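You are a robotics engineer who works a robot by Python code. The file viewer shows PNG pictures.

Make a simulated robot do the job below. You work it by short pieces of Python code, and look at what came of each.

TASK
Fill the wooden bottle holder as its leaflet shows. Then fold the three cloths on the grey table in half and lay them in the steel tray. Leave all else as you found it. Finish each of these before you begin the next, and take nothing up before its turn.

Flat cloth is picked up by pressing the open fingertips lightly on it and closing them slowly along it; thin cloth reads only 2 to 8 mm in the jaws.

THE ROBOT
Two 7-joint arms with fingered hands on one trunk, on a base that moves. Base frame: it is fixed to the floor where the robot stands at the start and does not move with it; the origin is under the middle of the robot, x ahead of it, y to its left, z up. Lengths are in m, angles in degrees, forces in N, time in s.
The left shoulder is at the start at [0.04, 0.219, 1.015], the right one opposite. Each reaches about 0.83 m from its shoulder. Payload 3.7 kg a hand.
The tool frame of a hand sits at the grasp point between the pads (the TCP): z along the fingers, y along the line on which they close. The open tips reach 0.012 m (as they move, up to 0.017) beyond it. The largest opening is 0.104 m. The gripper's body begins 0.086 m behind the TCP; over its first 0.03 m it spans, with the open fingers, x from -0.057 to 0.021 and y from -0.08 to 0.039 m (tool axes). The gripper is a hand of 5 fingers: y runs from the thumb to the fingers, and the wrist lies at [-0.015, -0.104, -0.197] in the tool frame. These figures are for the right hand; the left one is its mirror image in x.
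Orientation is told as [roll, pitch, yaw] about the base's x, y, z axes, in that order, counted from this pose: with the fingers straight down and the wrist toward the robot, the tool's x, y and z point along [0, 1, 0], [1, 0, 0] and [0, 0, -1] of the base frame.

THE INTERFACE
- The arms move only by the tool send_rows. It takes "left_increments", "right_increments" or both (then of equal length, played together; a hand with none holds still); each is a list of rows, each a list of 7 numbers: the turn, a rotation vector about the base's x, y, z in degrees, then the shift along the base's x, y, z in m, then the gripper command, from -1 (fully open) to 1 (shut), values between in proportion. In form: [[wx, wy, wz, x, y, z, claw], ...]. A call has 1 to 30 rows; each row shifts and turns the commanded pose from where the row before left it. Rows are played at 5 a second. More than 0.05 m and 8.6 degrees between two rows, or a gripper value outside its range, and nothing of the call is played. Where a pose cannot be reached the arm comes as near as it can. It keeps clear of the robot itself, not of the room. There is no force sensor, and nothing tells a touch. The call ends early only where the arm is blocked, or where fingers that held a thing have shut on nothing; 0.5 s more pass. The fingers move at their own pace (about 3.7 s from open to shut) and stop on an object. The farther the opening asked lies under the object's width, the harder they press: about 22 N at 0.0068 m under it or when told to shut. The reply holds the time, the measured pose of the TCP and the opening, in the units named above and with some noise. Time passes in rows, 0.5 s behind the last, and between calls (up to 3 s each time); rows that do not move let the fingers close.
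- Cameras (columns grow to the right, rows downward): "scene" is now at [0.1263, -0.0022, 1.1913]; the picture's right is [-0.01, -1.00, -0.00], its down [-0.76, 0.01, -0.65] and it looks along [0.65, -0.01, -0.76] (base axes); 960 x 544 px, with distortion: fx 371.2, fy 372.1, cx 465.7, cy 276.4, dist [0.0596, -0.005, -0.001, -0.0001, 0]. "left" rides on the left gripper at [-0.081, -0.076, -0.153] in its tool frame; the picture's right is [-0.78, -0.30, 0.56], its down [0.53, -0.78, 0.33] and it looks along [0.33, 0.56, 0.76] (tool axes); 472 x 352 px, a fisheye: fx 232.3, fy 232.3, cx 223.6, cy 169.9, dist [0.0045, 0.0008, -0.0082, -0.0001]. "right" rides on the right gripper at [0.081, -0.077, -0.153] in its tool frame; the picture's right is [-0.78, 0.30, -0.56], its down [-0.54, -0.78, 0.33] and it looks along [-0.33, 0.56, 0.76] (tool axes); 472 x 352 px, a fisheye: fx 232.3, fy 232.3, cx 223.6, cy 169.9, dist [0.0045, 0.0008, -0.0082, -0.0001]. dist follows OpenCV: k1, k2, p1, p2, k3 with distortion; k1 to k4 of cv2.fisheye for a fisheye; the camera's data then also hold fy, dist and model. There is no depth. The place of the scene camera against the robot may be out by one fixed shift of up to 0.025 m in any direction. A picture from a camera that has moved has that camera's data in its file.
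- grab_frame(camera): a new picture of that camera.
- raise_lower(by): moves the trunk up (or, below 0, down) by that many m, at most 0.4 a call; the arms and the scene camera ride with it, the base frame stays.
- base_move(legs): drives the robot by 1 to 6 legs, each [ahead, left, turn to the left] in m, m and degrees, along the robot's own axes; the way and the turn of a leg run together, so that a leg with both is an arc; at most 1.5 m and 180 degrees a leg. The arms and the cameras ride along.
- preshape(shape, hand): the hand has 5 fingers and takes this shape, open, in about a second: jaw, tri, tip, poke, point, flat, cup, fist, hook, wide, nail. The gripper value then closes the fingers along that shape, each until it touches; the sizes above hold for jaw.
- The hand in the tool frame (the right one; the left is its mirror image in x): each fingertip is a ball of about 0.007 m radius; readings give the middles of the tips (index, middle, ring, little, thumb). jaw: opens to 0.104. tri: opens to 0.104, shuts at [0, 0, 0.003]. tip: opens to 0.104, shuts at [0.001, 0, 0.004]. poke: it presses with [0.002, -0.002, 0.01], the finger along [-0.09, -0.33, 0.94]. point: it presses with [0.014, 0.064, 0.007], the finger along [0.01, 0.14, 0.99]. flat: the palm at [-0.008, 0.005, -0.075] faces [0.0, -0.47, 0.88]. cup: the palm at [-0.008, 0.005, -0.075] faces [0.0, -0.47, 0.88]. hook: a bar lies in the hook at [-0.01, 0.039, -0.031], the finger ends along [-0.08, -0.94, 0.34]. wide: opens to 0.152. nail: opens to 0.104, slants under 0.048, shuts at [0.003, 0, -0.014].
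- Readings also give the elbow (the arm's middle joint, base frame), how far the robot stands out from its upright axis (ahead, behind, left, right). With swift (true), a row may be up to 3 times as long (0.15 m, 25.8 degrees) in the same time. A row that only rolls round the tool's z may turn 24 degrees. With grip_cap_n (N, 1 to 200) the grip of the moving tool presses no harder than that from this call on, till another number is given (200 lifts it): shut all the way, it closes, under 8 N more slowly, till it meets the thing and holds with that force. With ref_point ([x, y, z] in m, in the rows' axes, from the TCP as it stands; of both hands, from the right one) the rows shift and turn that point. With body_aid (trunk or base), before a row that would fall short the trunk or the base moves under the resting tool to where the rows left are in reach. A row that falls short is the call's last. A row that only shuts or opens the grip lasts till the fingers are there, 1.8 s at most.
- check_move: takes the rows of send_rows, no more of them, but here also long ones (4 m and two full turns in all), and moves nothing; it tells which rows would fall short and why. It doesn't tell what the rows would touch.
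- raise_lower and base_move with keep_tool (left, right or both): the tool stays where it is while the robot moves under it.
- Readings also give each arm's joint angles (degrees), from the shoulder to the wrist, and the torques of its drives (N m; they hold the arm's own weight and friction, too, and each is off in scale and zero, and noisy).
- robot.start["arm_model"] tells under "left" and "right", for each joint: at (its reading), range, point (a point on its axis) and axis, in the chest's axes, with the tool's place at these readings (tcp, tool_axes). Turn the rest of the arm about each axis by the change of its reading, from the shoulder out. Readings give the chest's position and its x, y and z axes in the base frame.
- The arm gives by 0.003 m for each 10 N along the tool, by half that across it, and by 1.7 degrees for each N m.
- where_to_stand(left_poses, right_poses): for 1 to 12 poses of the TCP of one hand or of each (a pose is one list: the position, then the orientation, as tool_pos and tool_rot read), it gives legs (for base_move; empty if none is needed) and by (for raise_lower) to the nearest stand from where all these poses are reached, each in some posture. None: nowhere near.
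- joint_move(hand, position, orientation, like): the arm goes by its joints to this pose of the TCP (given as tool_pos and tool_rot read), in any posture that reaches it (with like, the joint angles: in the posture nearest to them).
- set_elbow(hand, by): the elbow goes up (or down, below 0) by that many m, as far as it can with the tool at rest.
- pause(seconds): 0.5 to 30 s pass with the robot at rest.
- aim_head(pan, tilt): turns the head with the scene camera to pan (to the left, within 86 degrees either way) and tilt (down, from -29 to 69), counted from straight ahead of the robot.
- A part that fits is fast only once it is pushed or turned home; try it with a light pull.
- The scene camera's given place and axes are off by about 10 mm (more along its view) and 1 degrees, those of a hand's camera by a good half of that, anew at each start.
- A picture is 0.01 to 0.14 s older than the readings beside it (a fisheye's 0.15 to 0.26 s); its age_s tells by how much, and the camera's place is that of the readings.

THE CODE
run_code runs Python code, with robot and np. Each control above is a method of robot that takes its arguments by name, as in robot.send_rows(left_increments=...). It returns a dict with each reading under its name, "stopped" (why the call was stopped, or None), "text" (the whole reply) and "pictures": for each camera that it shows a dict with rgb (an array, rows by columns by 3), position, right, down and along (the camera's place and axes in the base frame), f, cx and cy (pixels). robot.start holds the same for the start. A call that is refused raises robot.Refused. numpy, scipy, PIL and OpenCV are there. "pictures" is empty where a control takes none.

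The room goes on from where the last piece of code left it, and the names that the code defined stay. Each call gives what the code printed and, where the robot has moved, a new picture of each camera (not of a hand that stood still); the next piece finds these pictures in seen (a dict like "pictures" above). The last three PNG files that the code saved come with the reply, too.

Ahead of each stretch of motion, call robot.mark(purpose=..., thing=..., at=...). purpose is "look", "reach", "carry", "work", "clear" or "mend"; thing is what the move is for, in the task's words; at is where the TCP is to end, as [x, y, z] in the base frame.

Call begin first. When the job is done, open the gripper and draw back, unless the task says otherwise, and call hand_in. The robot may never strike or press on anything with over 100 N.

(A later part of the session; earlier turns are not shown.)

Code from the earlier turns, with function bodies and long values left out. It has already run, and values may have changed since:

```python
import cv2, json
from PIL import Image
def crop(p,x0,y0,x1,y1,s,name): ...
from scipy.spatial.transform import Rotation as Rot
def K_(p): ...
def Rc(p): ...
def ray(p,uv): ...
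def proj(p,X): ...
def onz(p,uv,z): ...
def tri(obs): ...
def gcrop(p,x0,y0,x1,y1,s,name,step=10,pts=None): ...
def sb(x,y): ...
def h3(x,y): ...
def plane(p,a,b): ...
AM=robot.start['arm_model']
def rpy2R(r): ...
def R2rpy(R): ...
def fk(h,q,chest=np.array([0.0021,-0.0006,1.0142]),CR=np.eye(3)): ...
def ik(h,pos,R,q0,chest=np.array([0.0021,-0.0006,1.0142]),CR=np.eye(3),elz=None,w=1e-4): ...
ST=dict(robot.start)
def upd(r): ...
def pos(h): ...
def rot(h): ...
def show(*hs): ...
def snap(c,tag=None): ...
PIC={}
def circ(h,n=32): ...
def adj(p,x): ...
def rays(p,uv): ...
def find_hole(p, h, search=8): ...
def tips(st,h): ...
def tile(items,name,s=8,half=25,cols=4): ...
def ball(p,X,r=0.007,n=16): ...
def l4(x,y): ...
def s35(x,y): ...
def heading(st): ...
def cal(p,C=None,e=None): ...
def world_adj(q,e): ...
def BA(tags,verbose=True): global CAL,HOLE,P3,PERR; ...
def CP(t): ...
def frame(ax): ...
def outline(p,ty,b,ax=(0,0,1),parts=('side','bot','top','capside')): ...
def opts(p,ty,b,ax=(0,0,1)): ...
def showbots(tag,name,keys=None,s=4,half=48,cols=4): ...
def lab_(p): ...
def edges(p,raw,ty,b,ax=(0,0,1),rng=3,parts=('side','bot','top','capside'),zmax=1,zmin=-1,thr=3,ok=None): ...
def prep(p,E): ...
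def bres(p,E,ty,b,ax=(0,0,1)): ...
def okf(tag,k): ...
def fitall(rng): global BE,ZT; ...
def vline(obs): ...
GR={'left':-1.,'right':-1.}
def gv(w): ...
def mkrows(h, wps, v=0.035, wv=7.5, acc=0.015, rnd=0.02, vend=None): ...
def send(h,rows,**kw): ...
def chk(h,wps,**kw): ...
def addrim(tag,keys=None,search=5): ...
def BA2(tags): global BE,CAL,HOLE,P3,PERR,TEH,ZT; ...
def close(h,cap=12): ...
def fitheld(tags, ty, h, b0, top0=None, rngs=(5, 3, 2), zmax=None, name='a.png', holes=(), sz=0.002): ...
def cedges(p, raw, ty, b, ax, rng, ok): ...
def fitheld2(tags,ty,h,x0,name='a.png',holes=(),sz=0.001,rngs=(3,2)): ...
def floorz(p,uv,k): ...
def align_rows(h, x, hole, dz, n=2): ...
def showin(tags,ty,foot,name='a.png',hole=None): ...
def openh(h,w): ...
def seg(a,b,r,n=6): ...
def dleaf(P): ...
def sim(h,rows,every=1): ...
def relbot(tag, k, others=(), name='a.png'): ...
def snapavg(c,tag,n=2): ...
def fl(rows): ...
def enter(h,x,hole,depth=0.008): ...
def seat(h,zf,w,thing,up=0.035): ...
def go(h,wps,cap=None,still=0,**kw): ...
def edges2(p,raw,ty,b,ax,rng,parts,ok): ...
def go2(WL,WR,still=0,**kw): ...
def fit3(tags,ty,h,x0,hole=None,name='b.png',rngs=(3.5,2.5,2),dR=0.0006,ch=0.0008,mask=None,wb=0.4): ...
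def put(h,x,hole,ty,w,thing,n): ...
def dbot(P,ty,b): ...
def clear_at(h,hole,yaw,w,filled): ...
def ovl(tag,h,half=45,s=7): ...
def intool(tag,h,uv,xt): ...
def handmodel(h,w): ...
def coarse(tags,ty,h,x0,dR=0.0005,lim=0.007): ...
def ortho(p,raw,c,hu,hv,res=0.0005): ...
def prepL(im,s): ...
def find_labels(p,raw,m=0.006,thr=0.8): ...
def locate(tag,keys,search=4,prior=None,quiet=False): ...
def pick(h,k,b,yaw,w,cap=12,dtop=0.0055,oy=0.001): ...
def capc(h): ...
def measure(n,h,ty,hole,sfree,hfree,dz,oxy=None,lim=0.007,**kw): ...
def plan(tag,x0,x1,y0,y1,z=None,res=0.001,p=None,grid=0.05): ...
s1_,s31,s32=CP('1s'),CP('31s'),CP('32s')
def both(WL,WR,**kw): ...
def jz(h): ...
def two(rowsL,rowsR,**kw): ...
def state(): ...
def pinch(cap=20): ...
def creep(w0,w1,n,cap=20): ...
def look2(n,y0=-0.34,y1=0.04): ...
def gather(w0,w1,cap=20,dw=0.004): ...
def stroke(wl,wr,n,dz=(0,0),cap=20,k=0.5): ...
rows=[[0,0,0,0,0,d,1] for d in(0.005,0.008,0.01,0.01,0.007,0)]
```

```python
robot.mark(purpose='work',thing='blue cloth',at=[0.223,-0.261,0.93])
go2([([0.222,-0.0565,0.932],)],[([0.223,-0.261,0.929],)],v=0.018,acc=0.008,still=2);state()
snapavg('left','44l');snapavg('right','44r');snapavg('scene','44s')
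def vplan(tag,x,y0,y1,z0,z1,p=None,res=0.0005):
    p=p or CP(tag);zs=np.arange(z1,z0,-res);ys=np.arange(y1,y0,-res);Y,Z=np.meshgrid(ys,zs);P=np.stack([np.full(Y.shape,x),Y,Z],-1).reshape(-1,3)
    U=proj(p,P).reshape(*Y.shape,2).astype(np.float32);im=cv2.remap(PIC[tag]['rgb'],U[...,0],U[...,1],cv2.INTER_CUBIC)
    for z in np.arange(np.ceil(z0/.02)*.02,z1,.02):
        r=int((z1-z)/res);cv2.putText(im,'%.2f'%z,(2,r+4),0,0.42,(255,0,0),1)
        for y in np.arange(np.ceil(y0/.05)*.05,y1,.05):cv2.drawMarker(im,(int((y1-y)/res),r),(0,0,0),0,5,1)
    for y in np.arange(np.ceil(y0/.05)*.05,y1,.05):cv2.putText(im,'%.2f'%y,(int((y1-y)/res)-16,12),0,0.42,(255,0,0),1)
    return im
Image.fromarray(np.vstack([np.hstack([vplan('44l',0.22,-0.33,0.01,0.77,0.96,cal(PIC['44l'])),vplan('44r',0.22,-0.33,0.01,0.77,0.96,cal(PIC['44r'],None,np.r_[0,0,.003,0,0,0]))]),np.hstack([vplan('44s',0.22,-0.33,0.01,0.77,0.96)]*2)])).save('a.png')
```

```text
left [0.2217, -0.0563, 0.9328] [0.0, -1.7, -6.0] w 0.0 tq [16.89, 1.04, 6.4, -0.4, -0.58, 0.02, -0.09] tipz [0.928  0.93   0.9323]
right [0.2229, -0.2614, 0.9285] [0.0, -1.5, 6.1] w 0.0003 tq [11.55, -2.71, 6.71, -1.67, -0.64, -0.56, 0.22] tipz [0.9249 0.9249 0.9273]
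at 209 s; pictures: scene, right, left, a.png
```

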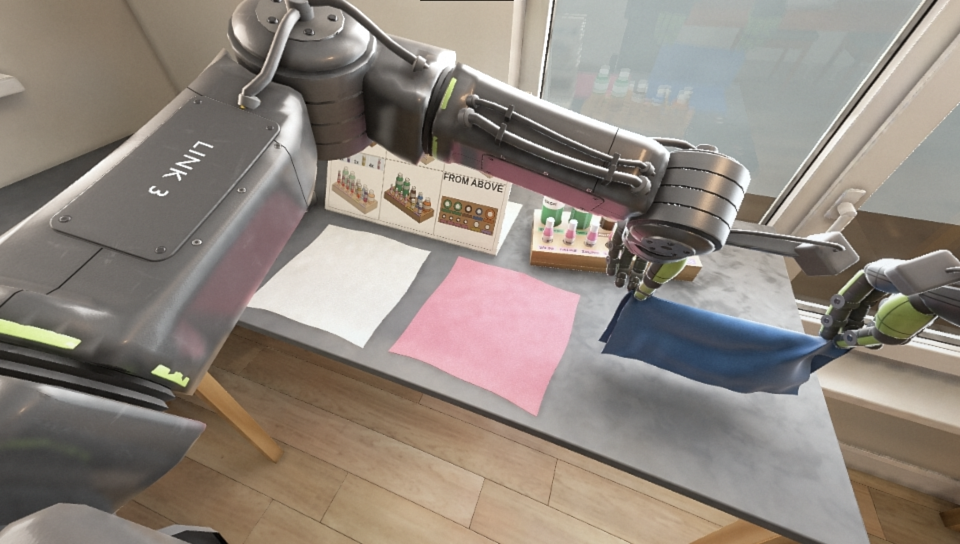

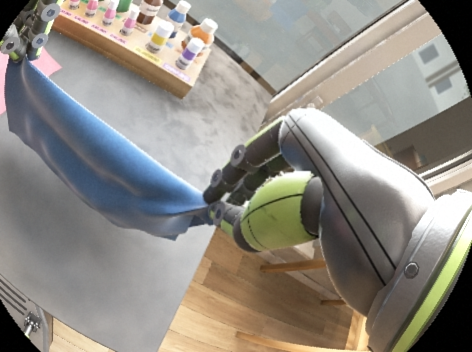

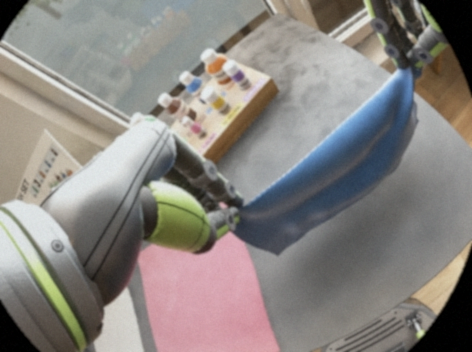

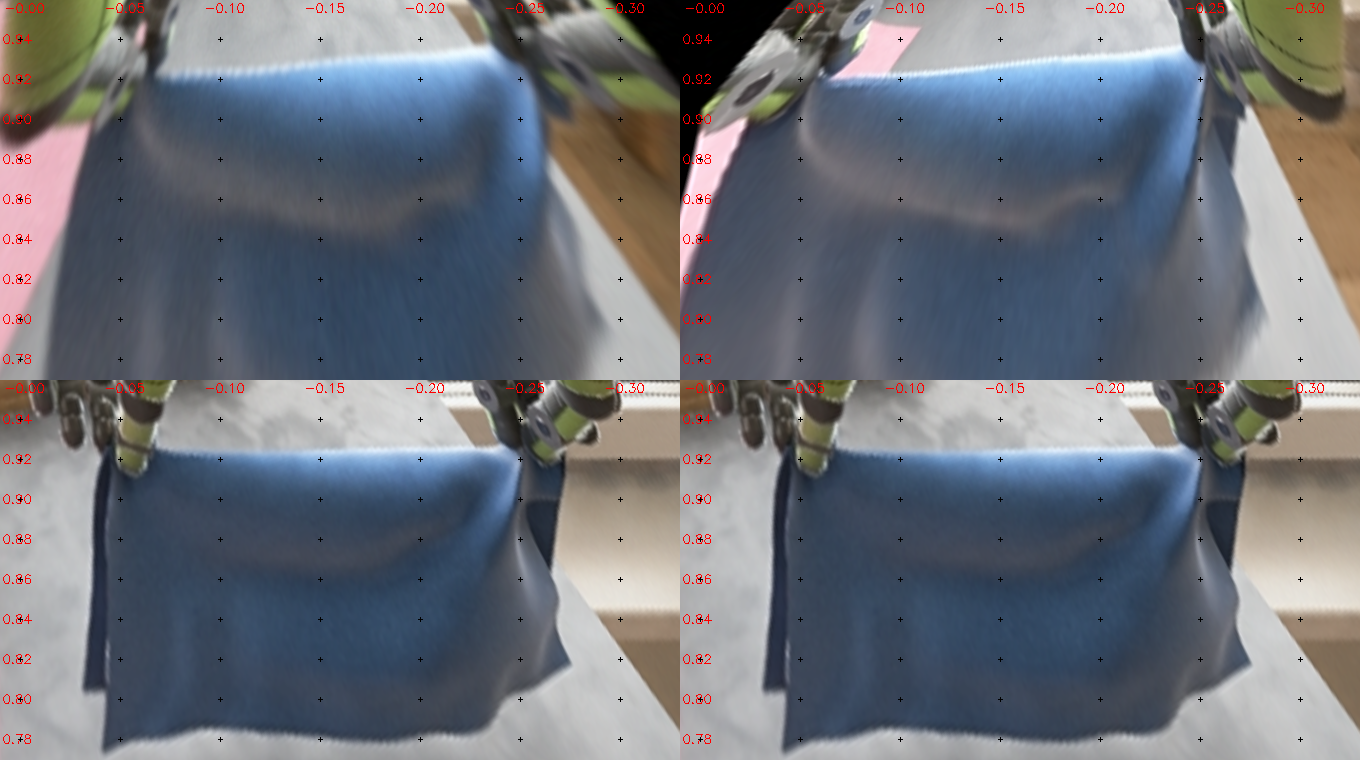

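```python
s44,l44,r44=CP('44s'),cal(PIC['44l']),cal(PIC['44r'],None,np.r_[0,0,.003,0,0,0])
print('near layer left corner',tri([(s44,(603,352)),(l44,(278,253))]),'right corner',tri([(s44,(797,394)),(r44,(175,240))]))
s42=CP('42s')
for z in(0.805,0.81):print(z,[onz(s42,uv,z)[:2].round(3) for uv in[(95,238),(150,196),(210,164),(235,167)]],[onz(s32,uv,z)[:2].round(3) for uv in[(200,270),(222,265),(265,229)]])
def chestof(b,th,z=1.123): return np.array([b[0],b[1],z]),Rot.from_euler('z',th,degrees=True).as_matrix()
def stand(b,th,verbose=False):
    ch,CR=chestof(b,th);out=[]
    for h,y,yw in(('left',0.90,-6),('right',0.695,6)):
        q=np.array(ST[h+'_joint angles'])
        for x,z in((0.27,0.97),(0.385,0.93),(0.27,0.80),(0.135,0.93)):
            q,e,a,J=ik(h,np.array([x,y,z]),rpy2R([0,0,yw]),q,ch,CR);rg=np.array(AM[h]['range']);m=np.minimum(q-rg[:,0],rg[:,1]-q)
            out.append((round(e,3),int(m.min()),int(m.argmin())+1))
            if verbose:print(h,x,z,q.round(0),J[3].round(2))
    return out
for b,th in[((-0.15,0.43),15),((-0.15,0.43),25),((-0.12,0.43),30),((-0.18,0.43),30),((-0.15,0.43),35),((-0.12,0.40),40),((-0.18,0.47),25)]: print(b,th,stand(b,th))
```

```text
near layer left corner (array([ 0.1981, -0.0395,  0.8091]), [0.0, 0.0]) right corner (array([ 0.2181, -0.2763,  0.819 ]), [0.0007, 0.0007])
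0.805 [array([0.109, 0.923]), array([0.251, 0.96 ]), array([0.408, 0.956]), array([0.42, 0.89])] [array([0.113, 0.67 ]), array([0.137, 0.645]), array([0.25 , 0.649])]
0.81 [array([0.106, 0.914]), array([0.247, 0.951]), array([0.402, 0.947]), array([0.414, 0.881])] [array([0.11 , 0.664]), array([0.134, 0.639]), array([0.246, 0.643])]
(-0.15, 0.43) 15 [(np.float64(0.0), 47, 4), (np.float64(0.0), 51, 3), (np.float64(0.0), 45, 3), (np.float64(0.0), 24, 4), (np.float64(0.0), 11, 2), (np.float64(0.0), 11, 2), (np.float64(0.0), 7, 2), (np.float64(0.0), 2, 2)]
(-0.15, 0.43) 25 [(np.float64(0.0), 56, 3), (np.float64(0.0), 50, 4), (np.float64(0.0), 53, 3), (np.float64(0.0), 30, 4), (np.float64(0.0), 22, 2), (np.float64(0.0), 25, 2), (np.float64(0.0), 18, 2), (np.float64(0.0), 11, 2)]
(-0.12, 0.43) 30 [(np.float64(0.0), 55, 4), (np.float64(0.0), 50, 2), (np.float64(0.0), 53, 3), (np.float64(0.0), 30, 4), (np.float64(0.0), 26, 6), (np.float64(0.0), 31, 2), (np.float64(0.0), 21, 2), (np.float64(0.0), 12, 2)]
(-0.18, 0.43) 30 [(np.float64(0.0), 55, 6), (np.float64(0.0), 8, 4), (np.float64(0.0), 59, 2), (np.float64(0.0), 40, 4), (np.float64(0.0), 29, 6), (np.float64(0.0), 32, 2), (np.float64(0.0), 26, 2), (np.float64(0.0), 18, 6)]
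(-0.15, 0.43) 35 [(np.float64(0.0), 55, 6), (np.float64(0.0), 22, 4), (np.float64(0.0), 56, 2), (np.float64(0.0), 39, 4), (np.float64(0.0), 26, 6), (np.float64(0.0), 33, 3), (np.float64(0.0), 28, 3), (np.float64(0.0), 15, 6)]
(-0.12, 0.4) 40 [(np.float64(0.0), 53, 6), (np.float64(0.001), 5, 4), (np.float64(0.0), 53, 2), (np.float64(0.0), 44, 4), (np.float64(0.0), 23, 6), (np.float64(0.0), 32, 3), (np.float64(0.0), 27, 3), (np.float64(0.0), 14, 6)]
(-0.18, 0.47) 25 [(np.float64(0.0), 55, 3), (np.float64(0.0), 45, 2), (np.float64(0.0), 53, 3), (np.float64(0.0), 29, 4), (np.float64(0.0), 30, 6), (np.float64(0.0), 32, 2), (np.float64(0.0), 27, 2), (np.float64(0.0), 18, 6)]
at 209 s; pictures: none, as the robot has not moved
```

```python
def pairrows(wps,v=0.03,wv=5,acc=0.008,rnd=0.02,vend=None,sep=None):
    # wps: (centre, turn about z from now in degrees); both hands move as one body
    pl,pr=pos('left'),pos('right');c0=(pl+pr)/2;hv=(pl-pr)/2
    P=np.array([np.r_[c0,0]]+[np.r_[w[0],w[1] if len(w)>1 else 0] for w in wps])
    L=[max(np.linalg.norm(P[i+1,:3]-P[i,:3]),abs(P[i+1,3]-P[i,3])*v/wv,1e-5) for i in range(len(P)-1)];s=np.r_[0,np.cumsum(L)];T=s[-1];n=1
    while True:
        st=np.array([min(v,acc*(i+1),(vend or acc)*(n-i)) for i in range(n)])
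        if st.sum()>=T:break
        n+=1
    u=np.minimum(np.r_[0,np.cumsum(st*T/st.sum())],T)
    X=np.array([[np.interp(x+np.linspace(-1,1,9)*min(rnd,x,T-x),s,P[:,k]).mean() for k in range(4)] for x in u]);out=[]
    for h,sg in(('left',1),('right',-1)):
        Y=np.array([x[:3]+sg*Rot.from_euler('z',x[3],degrees=True).apply(hv) for x in X])
        out.append([[0,0,X[i+1,3]-X[i,3],*(Y[i+1]-Y[i]),GR[h]] for i in range(n)])
    return out
def pair(wps,still=0,**kw):
    L,R=pairrows(wps,**kw);L+=[[0,0,0,0,0,0,L[-1][6]]]*still;R+=[[0,0,0,0,0,0,R[-1][6]]]*still
    for i in range(0,len(L),30):
        r=two(L[i:i+30],R[i:i+30])
        if r.get('stopped'):break
    return r
def cen(): return (pos('left')+pos('right'))/2
def basepose():
    CR=np.array(ST['chest axes']);return np.array(ST['chest position'][:2]),np.degrees(np.arctan2(CR[0][1],CR[0][0]))
def leg(b,th):
    b0,t0=basepose();d=np.array(b)-b0;dt=th-t0;a=np.radians(t0+dt/2);k=np.sinc(np.radians(dt)/2/np.pi)
    return [float((d[0]*np.cos(a)+d[1]*np.sin(a))/k),float((-d[0]*np.sin(a)+d[1]*np.cos(a))/k),float(dt)]
TS=(np.array([-0.17,0.43]),25.)
def relto(c):
    b0,t0=basepose();r=Rot.from_euler('z',t0-TS[1],degrees=True).apply(np.r_[np.array(c[:2])-TS[0],0]);return np.r_[b0+r[:2],c[2]],t0-TS[1]
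c,tn=relto([0.26,0.797,0.972]);print(c,tn,leg(*TS))
L,R=pairrows([(cen()+[0,0.03,0.035],-2),(c,tn)]);print(robot.check_move(left_increments=fl(L),right_increments=fl(R))['text'][:200])
sim('left',L,4)
```

```text
[0.2677 0.1489 0.972 ] -25.0 [0.1996431692960174, 0.40175866556661777, 25.0]
every row is in reach
left fingertips at the last pose, as now bent (base frame): [[0.31, 0.233, 0.969], [0.317, 0.251, 0.971], [0.325, 0.266, 0.974], [0.334, 0.278, 0.986], [0.305, 0.244, 0.973]]
rig
0 [ 0.222 -0.051  0.939] q [ 104.   11. -105.   99.   62.  -72.   89.] el [0.07 0.26 1.2 ] err 0.000 hand 0.277 arm 0.395 maxx 0.280
4 [0.243 0.031 0.969] q [ 107.   27. -104.  104.   66.  -65.   73.] el [0.04 0.34 1.21] err 0.000 hand 0.223 arm 0.365 maxx 0.301
8 [0.279 0.144 0.972] q [ 106.   44. -104.  100.   77.  -53.   40.] el [-0.01  0.42  1.19] err 0.000 hand 0.145 arm 0.313 maxx 0.336
12 [0.308 0.235 0.974] q [ 102.   52. -100.   87.   94.  -51.    6.] el [-0.03  0.45  1.17] err 0.000 hand 0.115 arm 0.281 maxx 0.366
13 [0.311 0.242 0.974] q [ 102.   52. -100.   86.   96.  -51.    3.] el [-0.03  0.46  1.16] err 0.000 hand 0.113 arm 0.278 maxx 0.369
at 210 s; pictures: scene
```

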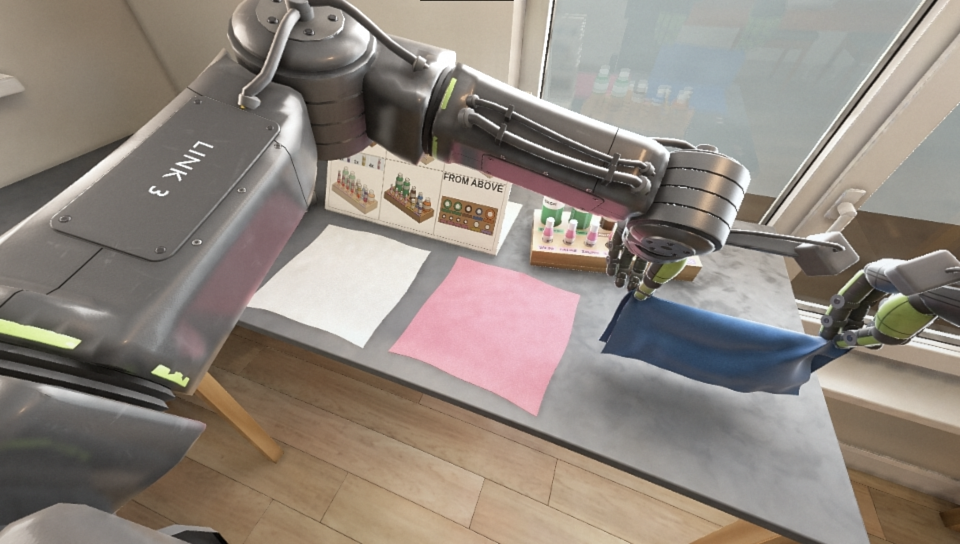

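```python
robot.mark(purpose='carry',thing='blue cloth',at=[0.27,0.695,0.805])
L,R=pairrows([(cen()+[0,0.03,0.035],-2),(c,tn)]);L[0][4]-=0.001;R[0][4]+=0.001
two(L,R);state()
r=upd(robot.base_move(legs=[leg(*TS)]));show();print(basepose());state()
snapavg('left','45l');snapavg('right','45r');snapavg('scene','45s',3)
```

```text
left [0.3111, 0.243, 0.9743] [-0.1, -2.0, -30.9] w 0.0 tq [17.02, -1.59, 7.55, -0.77, -0.08, 0.51, -0.06] tipz [0.9709 0.9715 0.9735]
right [0.2251, 0.0574, 0.9708] [0.0, -1.9, -19.1] w 0.0 tq [15.18, 1.99, 6.0, -2.53, -0.83, 0.14, 0.18] tipz [0.9673 0.9684 0.9689]
left pos [0.2619, 0.8909, 0.9755] rot [0.0, -1.9, -6.3] w 0.0 q [103.0, 52.0, -100.7, 86.8, 95.5, -51.1, 3.8] el [-0.1411, 0.944, 1.1678]
right pos [0.2612, 0.6867, 0.971] rot [-0.2, -1.5, 5.7] w 0.0 q [109.2, 1.2, -104.0, 89.3, -107.6, 87.9, -72.5] el [0.2238, 0.3809, 1.2239]
t 216.3 base [-0.1721, 0.4237, 24.6] chest [-0.1709, 0.4269, 1.1233]
(array([-0.1709,  0.4269]), np.float64(24.804354526560758))
left [0.2619, 0.8909, 0.9755] [0.0, -1.9, -6.3] w 0.0 tq [16.19, -0.05, 7.53, -1.44, -0.08, 0.49, 0.0] tipz [0.9713 0.9727 0.9747]
right [0.2612, 0.6867, 0.971] [-0.2, -1.5, 5.7] w 0.0 tq [14.7, 1.14, 5.86, -2.98, -0.68, 0.31, 0.14] tipz [0.9672 0.9682 0.9697]
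at 217 s; pictures: scene, right, left
```

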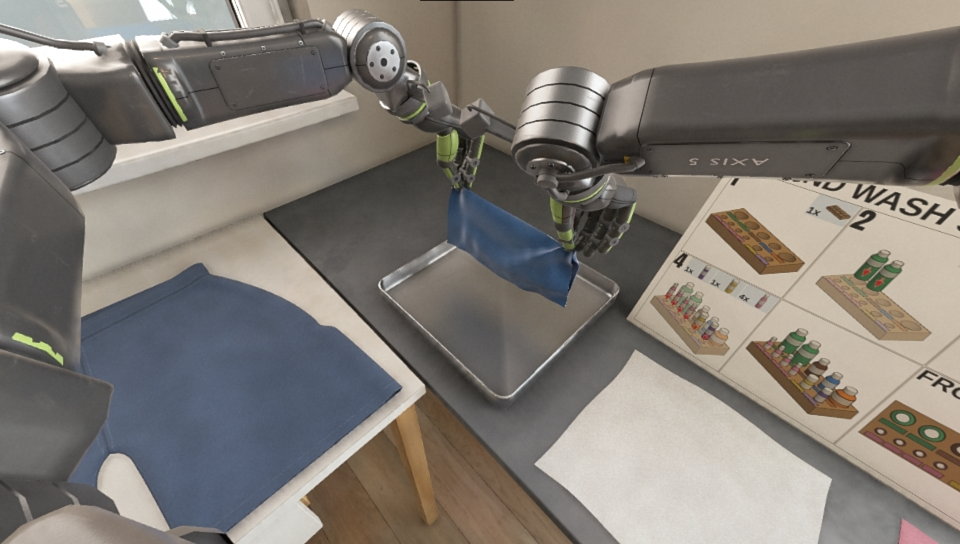

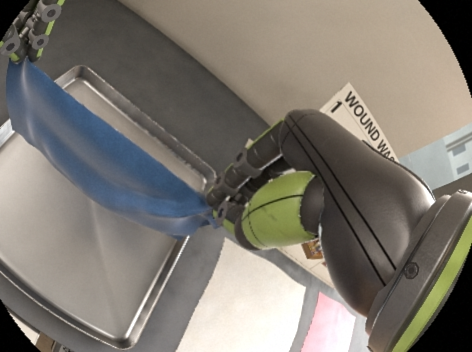

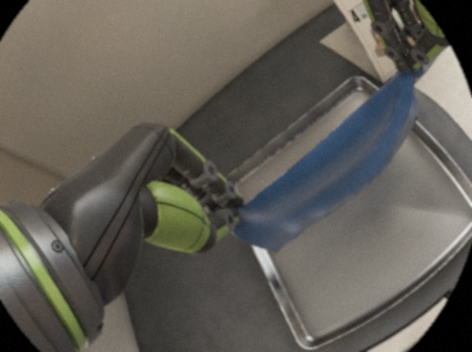

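```python
def plans(n,z,name='a.png',x0=0.06,x1=0.46,y0=0.59,y1=1.0,res=0.0008):
    Image.fromarray(np.hstack([plan(n+'s',x0,x1,y0,y1,z,res),plan(n+'l',x0,x1,y0,y1,z,res,p=cal(PIC[n+'l'])),plan(n+'r',x0,x1,y0,y1,z,res,p=cal(PIC[n+'r'],None,np.r_[0,0,.003,0,0,0]))])).save(name)
plans('45',0.806)
s,l,r=CP('45s'),cal(PIC['45l']),cal(PIC['45r'],None,np.r_[0,0,.003,0,0,0])
print('rim corners',tri([(s,(379,285)),(l,(306,349))]),tri([(s,(619,289)),(l,(361,76))]),tri([(s,(506,401)),(r,(127,347))]))
print('cloth corners',tri([(s,(448,240)),(l,(276,251))]),tri([(s,(564,304)),(r,(177,237))]))
```

```text
rim corners (array([0.1084, 0.9433, 0.8116]), [0.0047, 0.0047]) (array([0.4002, 0.6425, 0.8121]), [0.003, 0.003]) (array([0.11  , 0.6448, 0.8077]), [0.0052, 0.0052])
cloth corners (array([0.2428, 0.9065, 0.8565]), [0.003, 0.003]) (array([0.2632, 0.6706, 0.8612]), [0.0048, 0.0048])
at 217 s; pictures: a.png
```

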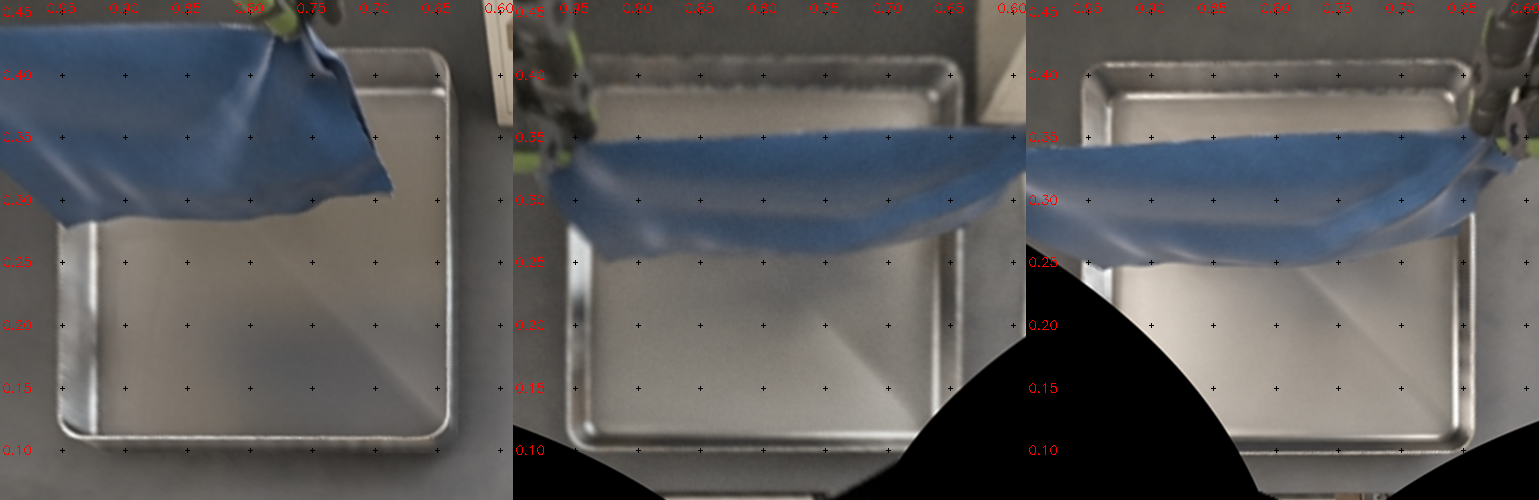

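```python
pair([([0.35,0.798,0.96],0.2),([0.366,0.798,0.92],0.2),([0.335,0.798,0.893],0.2),([0.30,0.798,0.865],0.2)],v=0.016,rnd=0.012,still=1);state()
snapavg('left','46l');snapavg('right','46r');snapavg('scene','46s',2);plans('46',0.785);crop(PIC['46s'],380,170,680,400,4,'b.png')
```

```text
left [0.2999, 0.9007, 0.8667] [-0.1, -1.9, -6.2] w 0.0 tq [18.77, 0.04, 6.83, -0.36, -0.11, 0.44, -0.01] tipz [0.862  0.8639 0.8659]
right [0.299, 0.6982, 0.8619] [-0.3, -1.5, 5.7] w 0.0 tq [16.47, 1.03, 5.66, -2.11, -0.79, 0.24, 0.18] tipz [0.8581 0.8592 0.8606]
at 222 s; pictures: scene, right, left, a.png, b.png
```

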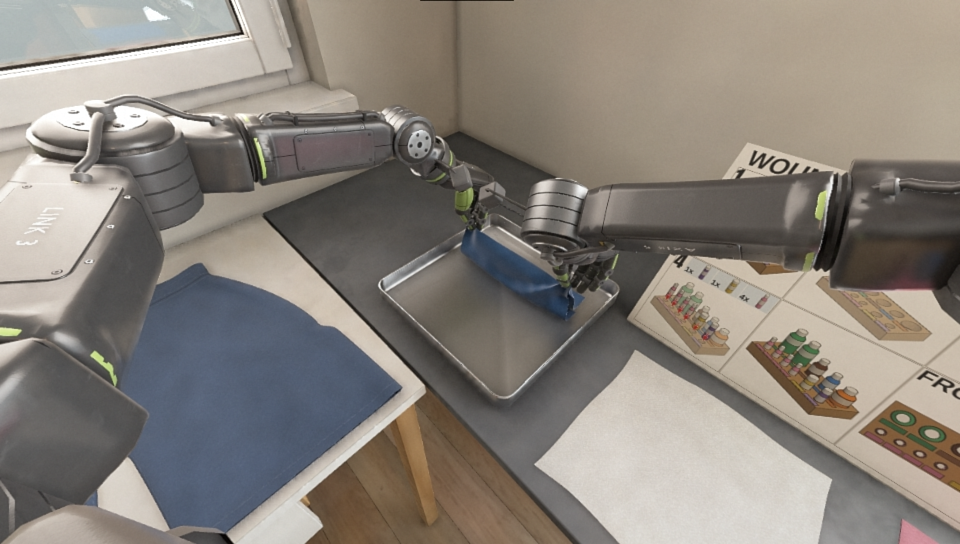

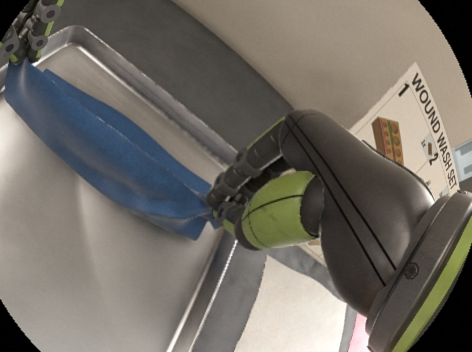

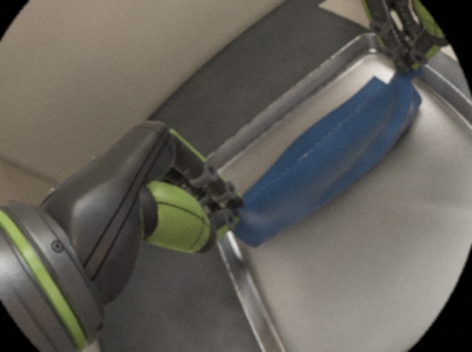

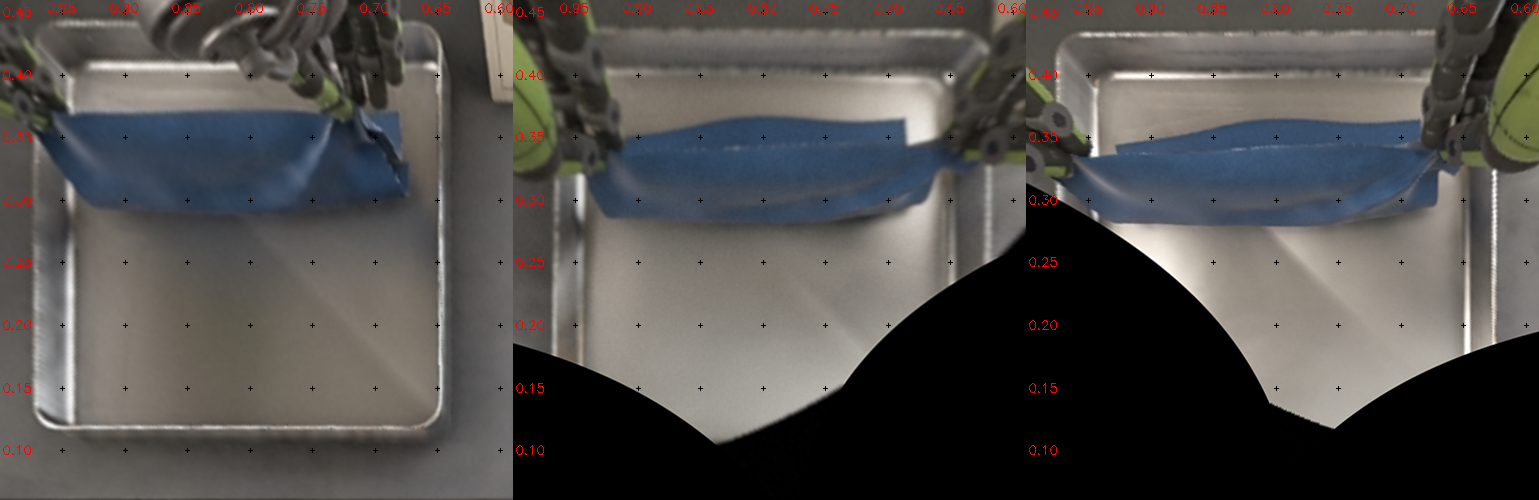

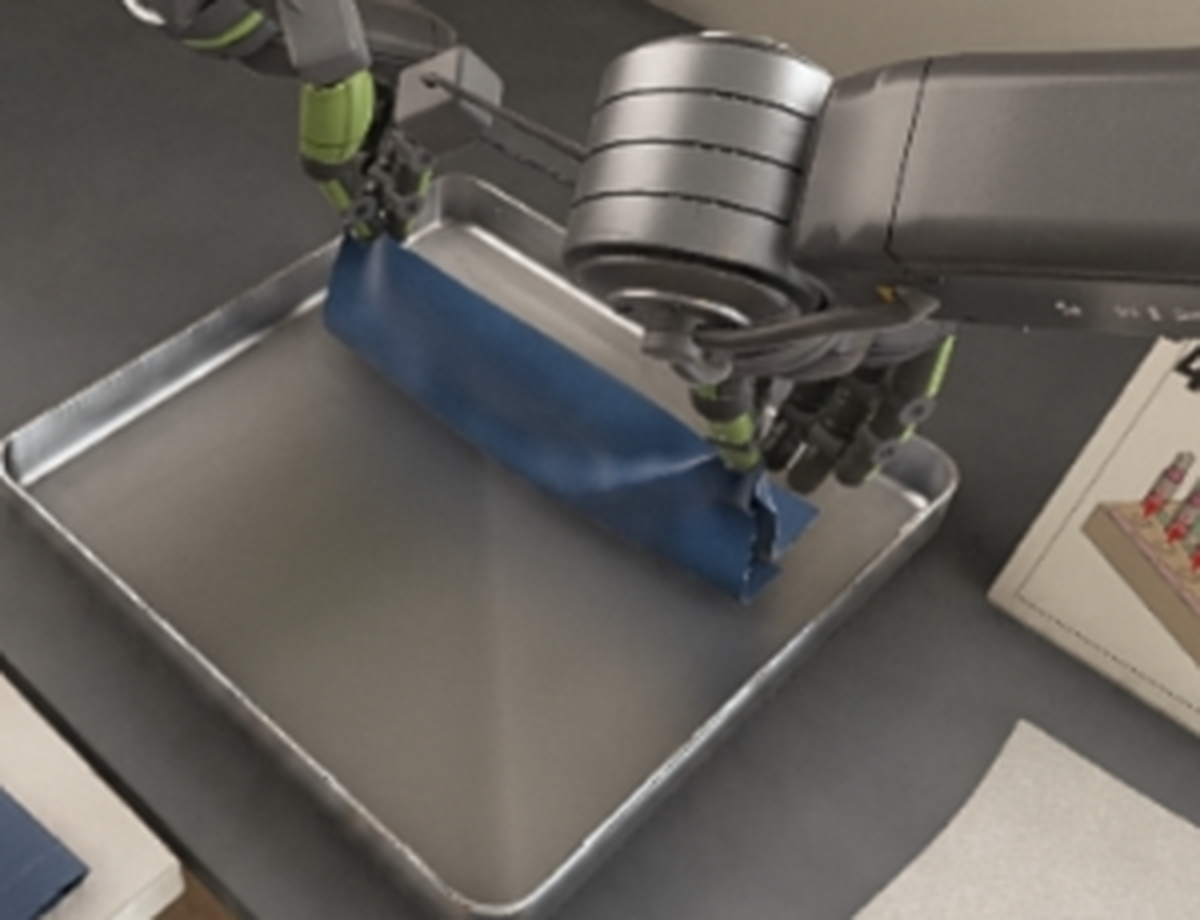

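```python
pair([([0.262,0.798,0.835],),([0.232,0.798,0.806],)],v=0.014,rnd=0.012,still=1);state()
snapavg('left','47l');snapavg('right','47r');snapavg('scene','47s',2);plans('47',0.785);crop(PIC['47s'],380,170,680,400,4,'b.png')
```

```text
left [0.2322, 0.8988, 0.8082] [-0.1, -2.0, -6.3] w 0.0 tq [14.91, 1.15, 6.69, -0.26, 0.01, 0.56, -0.09] tipz [0.8046 0.8054 0.8074]
right [0.232, 0.6969, 0.8041] [-0.2, -1.5, 5.6] w 0.0 tq [14.6, -1.57, 6.11, -0.58, -0.72, 0.29, 0.16] tipz [0.8003 0.8013 0.8028]
at 224 s; pictures: scene, right, left, a.png, b.png
```

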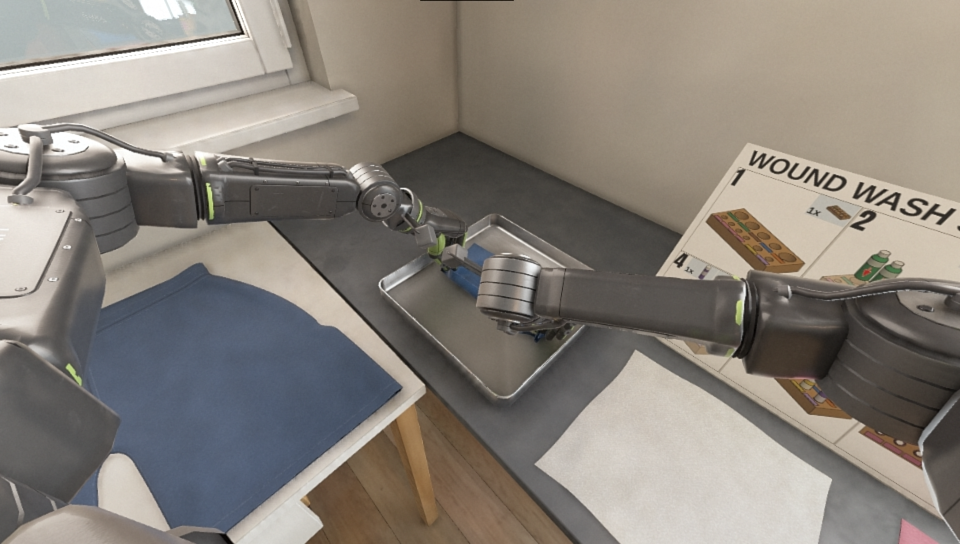

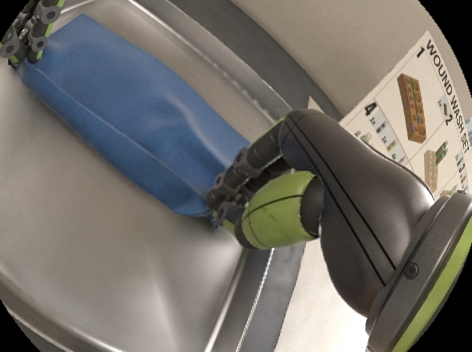

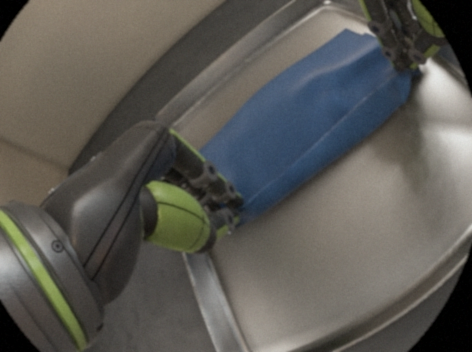

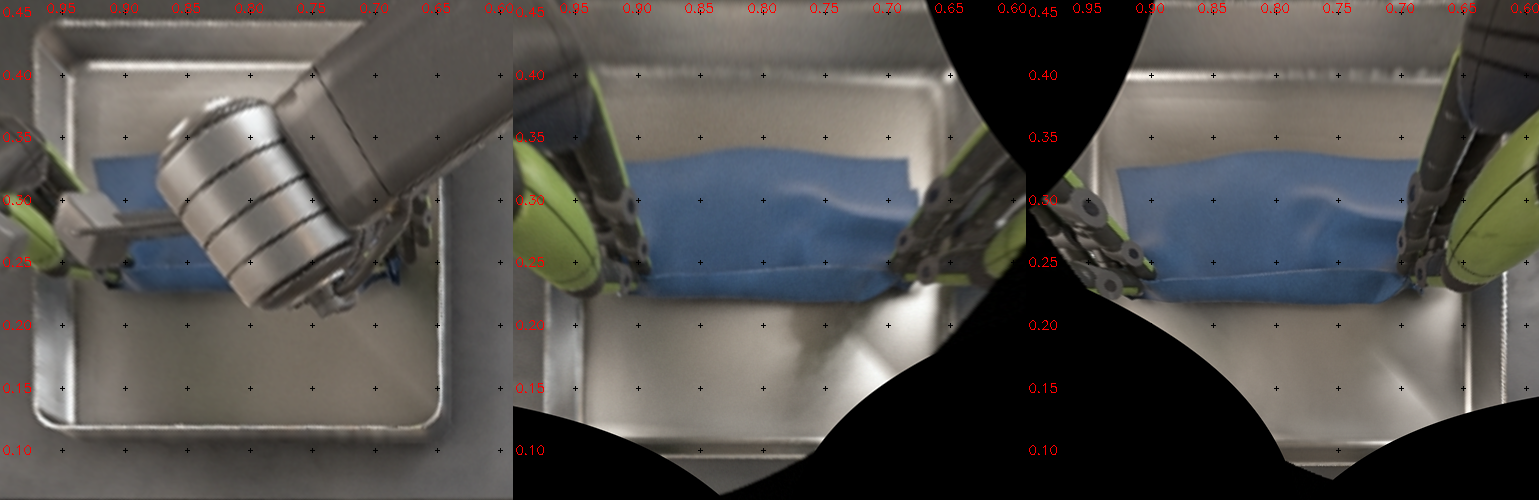

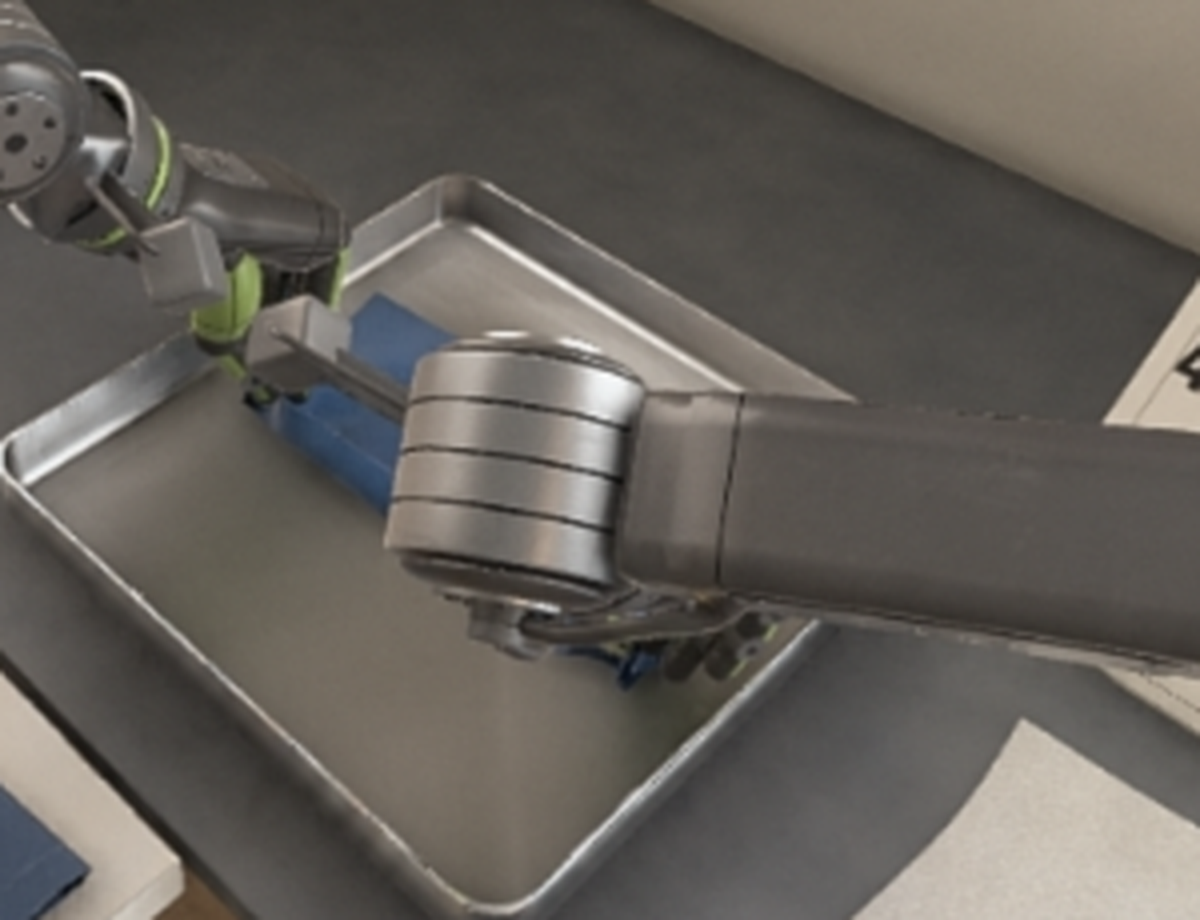

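```python
W1=[([0.275,0.798,0.87],),([0.35,0.798,0.955],),([0.435,0.798,0.955],),([0.448,0.798,0.90],)]
L,R=pairrows(W1,v=0.022);print(len(L),robot.check_move(left_increments=fl(L),right_increments=fl(R))['text'][:160]);sim('right',R,4);sim('left',L,6)
```

```text
17 left hand would fall short: row 14, 15, 16 (row 14: the arm is stretched; short by 0.018 m and 0.0 degrees; no clear posture reaches the last pose from here; it
0 [0.236 0.697 0.811] q [  81.   -2. -102.   85. -135.   92.  -69.] el [0.23 0.4  1.07] err 0.000 hand 0.127 arm 0.208 maxx 0.294
4 [0.283 0.697 0.877] q [  87.    2.  -96.   83. -129.   91.  -77.] el [0.24 0.39 1.11] err 0.000 hand 0.118 arm 0.216 maxx 0.341
8 [0.341 0.697 0.942] q [  93.    4.  -92.   75. -125.   89.  -89.] el [0.24 0.38 1.14] err 0.000 hand 0.104 arm 0.229 maxx 0.399
12 [0.423 0.697 0.952] q [  93.    2.  -92.   55. -124.   80. -104.] el [0.24 0.39 1.14] err 0.000 hand 0.054 arm 0.196 maxx 0.481
16 [0.448 0.697 0.898] q [  88.   -1.  -94.   47. -126.   73. -106.] el [0.23 0.4  1.11] err 0.000 hand 0.032 arm 0.150 maxx 0.506
0 [0.237 0.899 0.815] q [  88.   54. -108.   87.   86.  -31.    5.] el [-0.15  0.95  1.11] err 0.000 hand 0.289 arm 0.411 maxx 0.294
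6 [0.312 0.899 0.914] q [  95.   42. -101.   72.   98.  -44.   -3.] el [-0.09  0.93  1.14] err 0.000 hand 0.282 arm 0.399 maxx 0.370
12 [0.423 0.899 0.956] q [ 92.   6. -90.   8. 111. -59. -35.] el [0.05 0.79 1.14] err 0.001 hand 0.267 arm 0.349 maxx 0.481
16 [0.448 0.899 0.902] q [ 87.   5. -91.   8. 113. -50. -36.] el [0.06 0.78 1.11] err 0.012 hand 0.242 arm 0.320 maxx 0.506
at 224 s; pictures: scene
```

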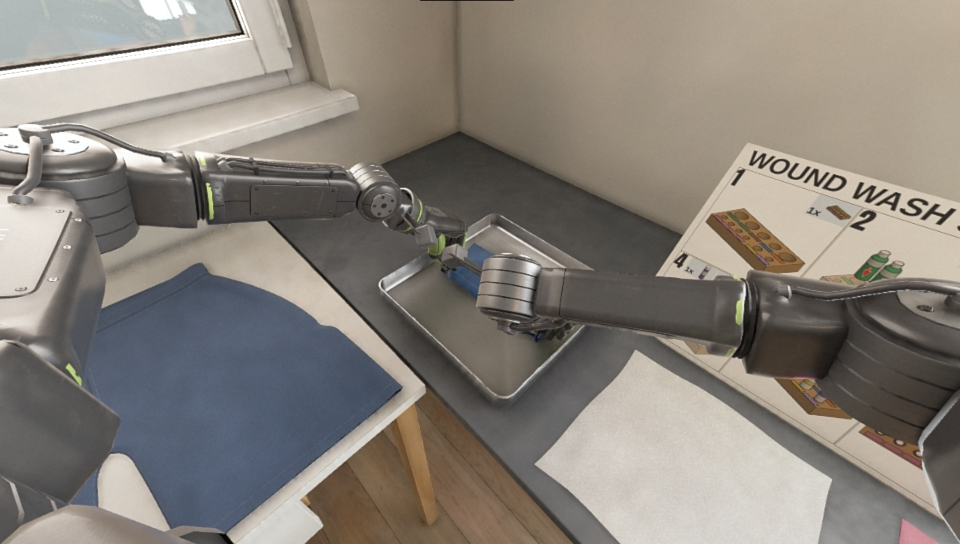

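```python
def pairrows(wps,v=0.03,wv=5,acc=0.008,rnd=0.02,vend=None):
    # wps: (centre, turn about z, lean about base y; degrees from now); both hands move as one body
    pl,pr=pos('left'),pos('right');c0=(pl+pr)/2;hv=(pl-pr)/2
    P=np.array([np.r_[c0,0,0]]+[np.r_[w[0],w[1] if len(w)>1 else 0,w[2] if len(w)>2 else 0] for w in wps])
    L=[max(np.linalg.norm(P[i+1,:3]-P[i,:3]),np.abs(P[i+1,3:]-P[i,3:]).max()*v/wv,1e-5) for i in range(len(P)-1)];s=np.r_[0,np.cumsum(L)];T=s[-1];n=1
    while True:
        st=np.array([min(v,acc*(i+1),(vend or acc)*(n-i)) for i in range(n)])
        if st.sum()>=T:break
        n+=1
    u=np.minimum(np.r_[0,np.cumsum(st*T/st.sum())],T)
    X=np.array([[np.interp(x+np.linspace(-1,1,9)*min(rnd,x,T-x),s,P[:,k]).mean() for k in range(5)] for x in u]);out=[]
    ax=hv*[1,1,0]/np.linalg.norm(hv[:2]);RR=[Rot.from_euler('z',x[3],degrees=True)*Rot.from_rotvec(ax*np.radians(x[4])) for x in X]
    for h,sg in(('left',1),('right',-1)):
        Y=np.array([x[:3]+sg*Rot.from_euler('z',x[3],degrees=True).apply(hv) for x in X])
        out.append([[*np.degrees((RR[i+1]*RR[i].inv()).as_rotvec()),*(Y[i+1]-Y[i]),GR[h]] for i in range(n)])
    return out
W1=[([0.275,0.798,0.87],0,-3),([0.35,0.798,0.955],0,-9),([0.435,0.798,0.955],0,-15),([0.448,0.798,0.902],0,-15)]
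W2=[([0.375,0.798,0.89],0,-15),([0.32,0.798,0.845],0,-15),([0.27,0.798,0.807],0,-15)]
L,R=pairrows(W1+W2,v=0.026);print(len(L),robot.check_move(left_increments=fl(L),right_increments=fl(R))['text'][:160]);sim('right',R,4);sim('left',L,4)
```

```text
23 every row is in reach
left fingertips at the last pose, as now bent (base frame): [[0.274, 0.89, 0.806], [0.273, 0.91, 0.807], [0.273, 0.927, 0.81], [0.273, 0.9
0 [0.236 0.697 0.811] q [  81.   -2. -102.   86. -135.   92.  -68.] el [0.23 0.4  1.07] err 0.000 hand 0.127 arm 0.208 maxx 0.294
4 [0.29  0.697 0.885] q [  89.    1.  -98.   84. -132.   92.  -76.] el [0.24 0.39 1.11] err 0.000 hand 0.117 arm 0.219 maxx 0.345
8 [0.364 0.697 0.952] q [  95.    3.  -97.   76. -132.   89.  -86.] el [0.24 0.38 1.15] err 0.000 hand 0.096 arm 0.233 maxx 0.415
12 [0.443 0.697 0.921] q [  91.    2. -101.   62. -138.   77.  -90.] el [0.24 0.39 1.13] err 0.000 hand 0.043 arm 0.188 maxx 0.489
16 [0.369 0.697 0.882] q [  88.    2. -103.   76. -142.   86.  -79.] el [0.24 0.39 1.11] err 0.000 hand 0.072 arm 0.216 maxx 0.416
20 [0.289 0.697 0.819] q [  81.   -3. -107.   83. -147.   93.  -67.] el [0.22 0.41 1.07] err 0.000 hand 0.098 arm 0.211 maxx 0.336
22 [0.27  0.697 0.805] q [  80.   -4. -108.   83. -148.   95.  -64.] el [0.22 0.41 1.06] err 0.000 hand 0.104 arm 0.212 maxx 0.317
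0 [0.237 0.899 0.815] q [  87.   54. -108.   87.   86.  -31.    5.] el [-0.15  0.95  1.11] err 0.000 hand 0.289 arm 0.411 maxx 0.294
4 [0.29  0.899 0.889] q [  93.   49. -103.   81.   92.  -36.    2.] el [-0.12  0.94  1.13] err 0.000 hand 0.285 arm 0.409 maxx 0.345
8 [0.364 0.899 0.956] q [ 94.  38. -98.  66.  99. -38.  -6.] el [-0.07  0.92  1.14] err 0.000 hand 0.276 arm 0.394 maxx 0.415
12 [0.443 0.899 0.925] q [ 86.  22. -88.  37. 107. -35. -27.] el [0.   0.86 1.1 ] err 0.000 hand 0.264 arm 0.344 maxx 0.489
16 [0.369 0.899 0.886] q [ 86.  39. -98.  67.  95. -25.  -7.] el [-0.07  0.92  1.1 ] err 0.000 hand 0.269 arm 0.371 maxx 0.416
20 [0.289 0.899 0.824] q [  80.   52. -102.   84.   76.  -16.    9.] el [-0.14  0.95  1.08] err 0.000 hand 0.277 arm 0.398 maxx 0.336
22 [0.27  0.899 0.809] q [  78.   55. -101.   87.   71.  -15.   13.] el [-0.16  0.95  1.08] err 0.000 hand 0.279 arm 0.405 maxx 0.317
at 224 s; pictures: scene
```

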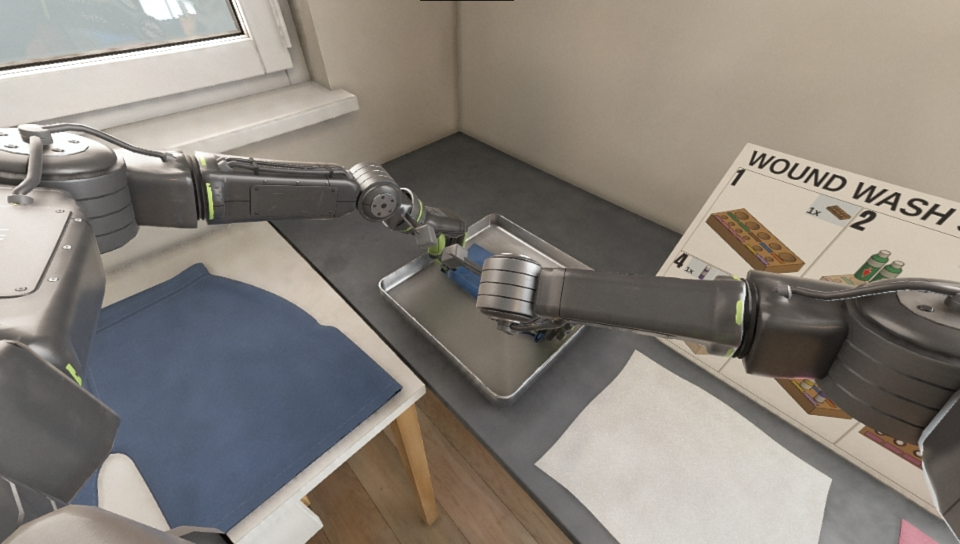

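```python
robot.mark(purpose='mend',thing='blue cloth',at=[0.27,0.697,0.805])
pair(W1,v=0.024,still=1,rnd=0.015);state()
snapavg('left','48l');snapavg('right','48r');snapavg('scene','48s',2);crop(PIC['48s'],420,130,720,360,4,'a.png')
pair([([0.375,0.798,0.89],0,1),([0.325,0.798,0.85],0,3)],v=0.014,still=1);state()
snapavg('left','49l');snapavg('right','49r');snapavg('scene','49s',2);plans('49',0.805,'b.png');crop(PIC['49s'],420,130,720,360,4,'c.png')
```

```text
left [0.4484, 0.8988, 0.904] [1.6, -16.8, -6.5] w 0.0 tq [21.77, 0.19, 5.26, 0.46, 0.32, 0.56, 0.03] tipz [0.9015 0.902  0.9017]
right [0.4474, 0.6969, 0.8992] [-1.7, -16.5, 6.2] w 0.0 tq [18.33, -0.7, 5.51, -1.52, -1.06, 0.01, 0.26] tipz [0.8974 0.8968 0.901 ]
left [0.3255, 0.8988, 0.8524] [1.1, -13.7, -6.2] w 0.0 tq [17.41, -0.17, 7.49, -0.2, 0.09, 0.66, 0.0] tipz [0.8498 0.8502 0.8504]
right [0.3244, 0.6965, 0.8479] [-1.8, -13.4, 6.3] w 0.0 tq [16.71, -0.78, 5.94, -0.78, -0.99, 0.16, 0.23] tipz [0.8461 0.8449 0.8496]
at 232 s; pictures: scene, right, left, a.png, b.png, c.png
```

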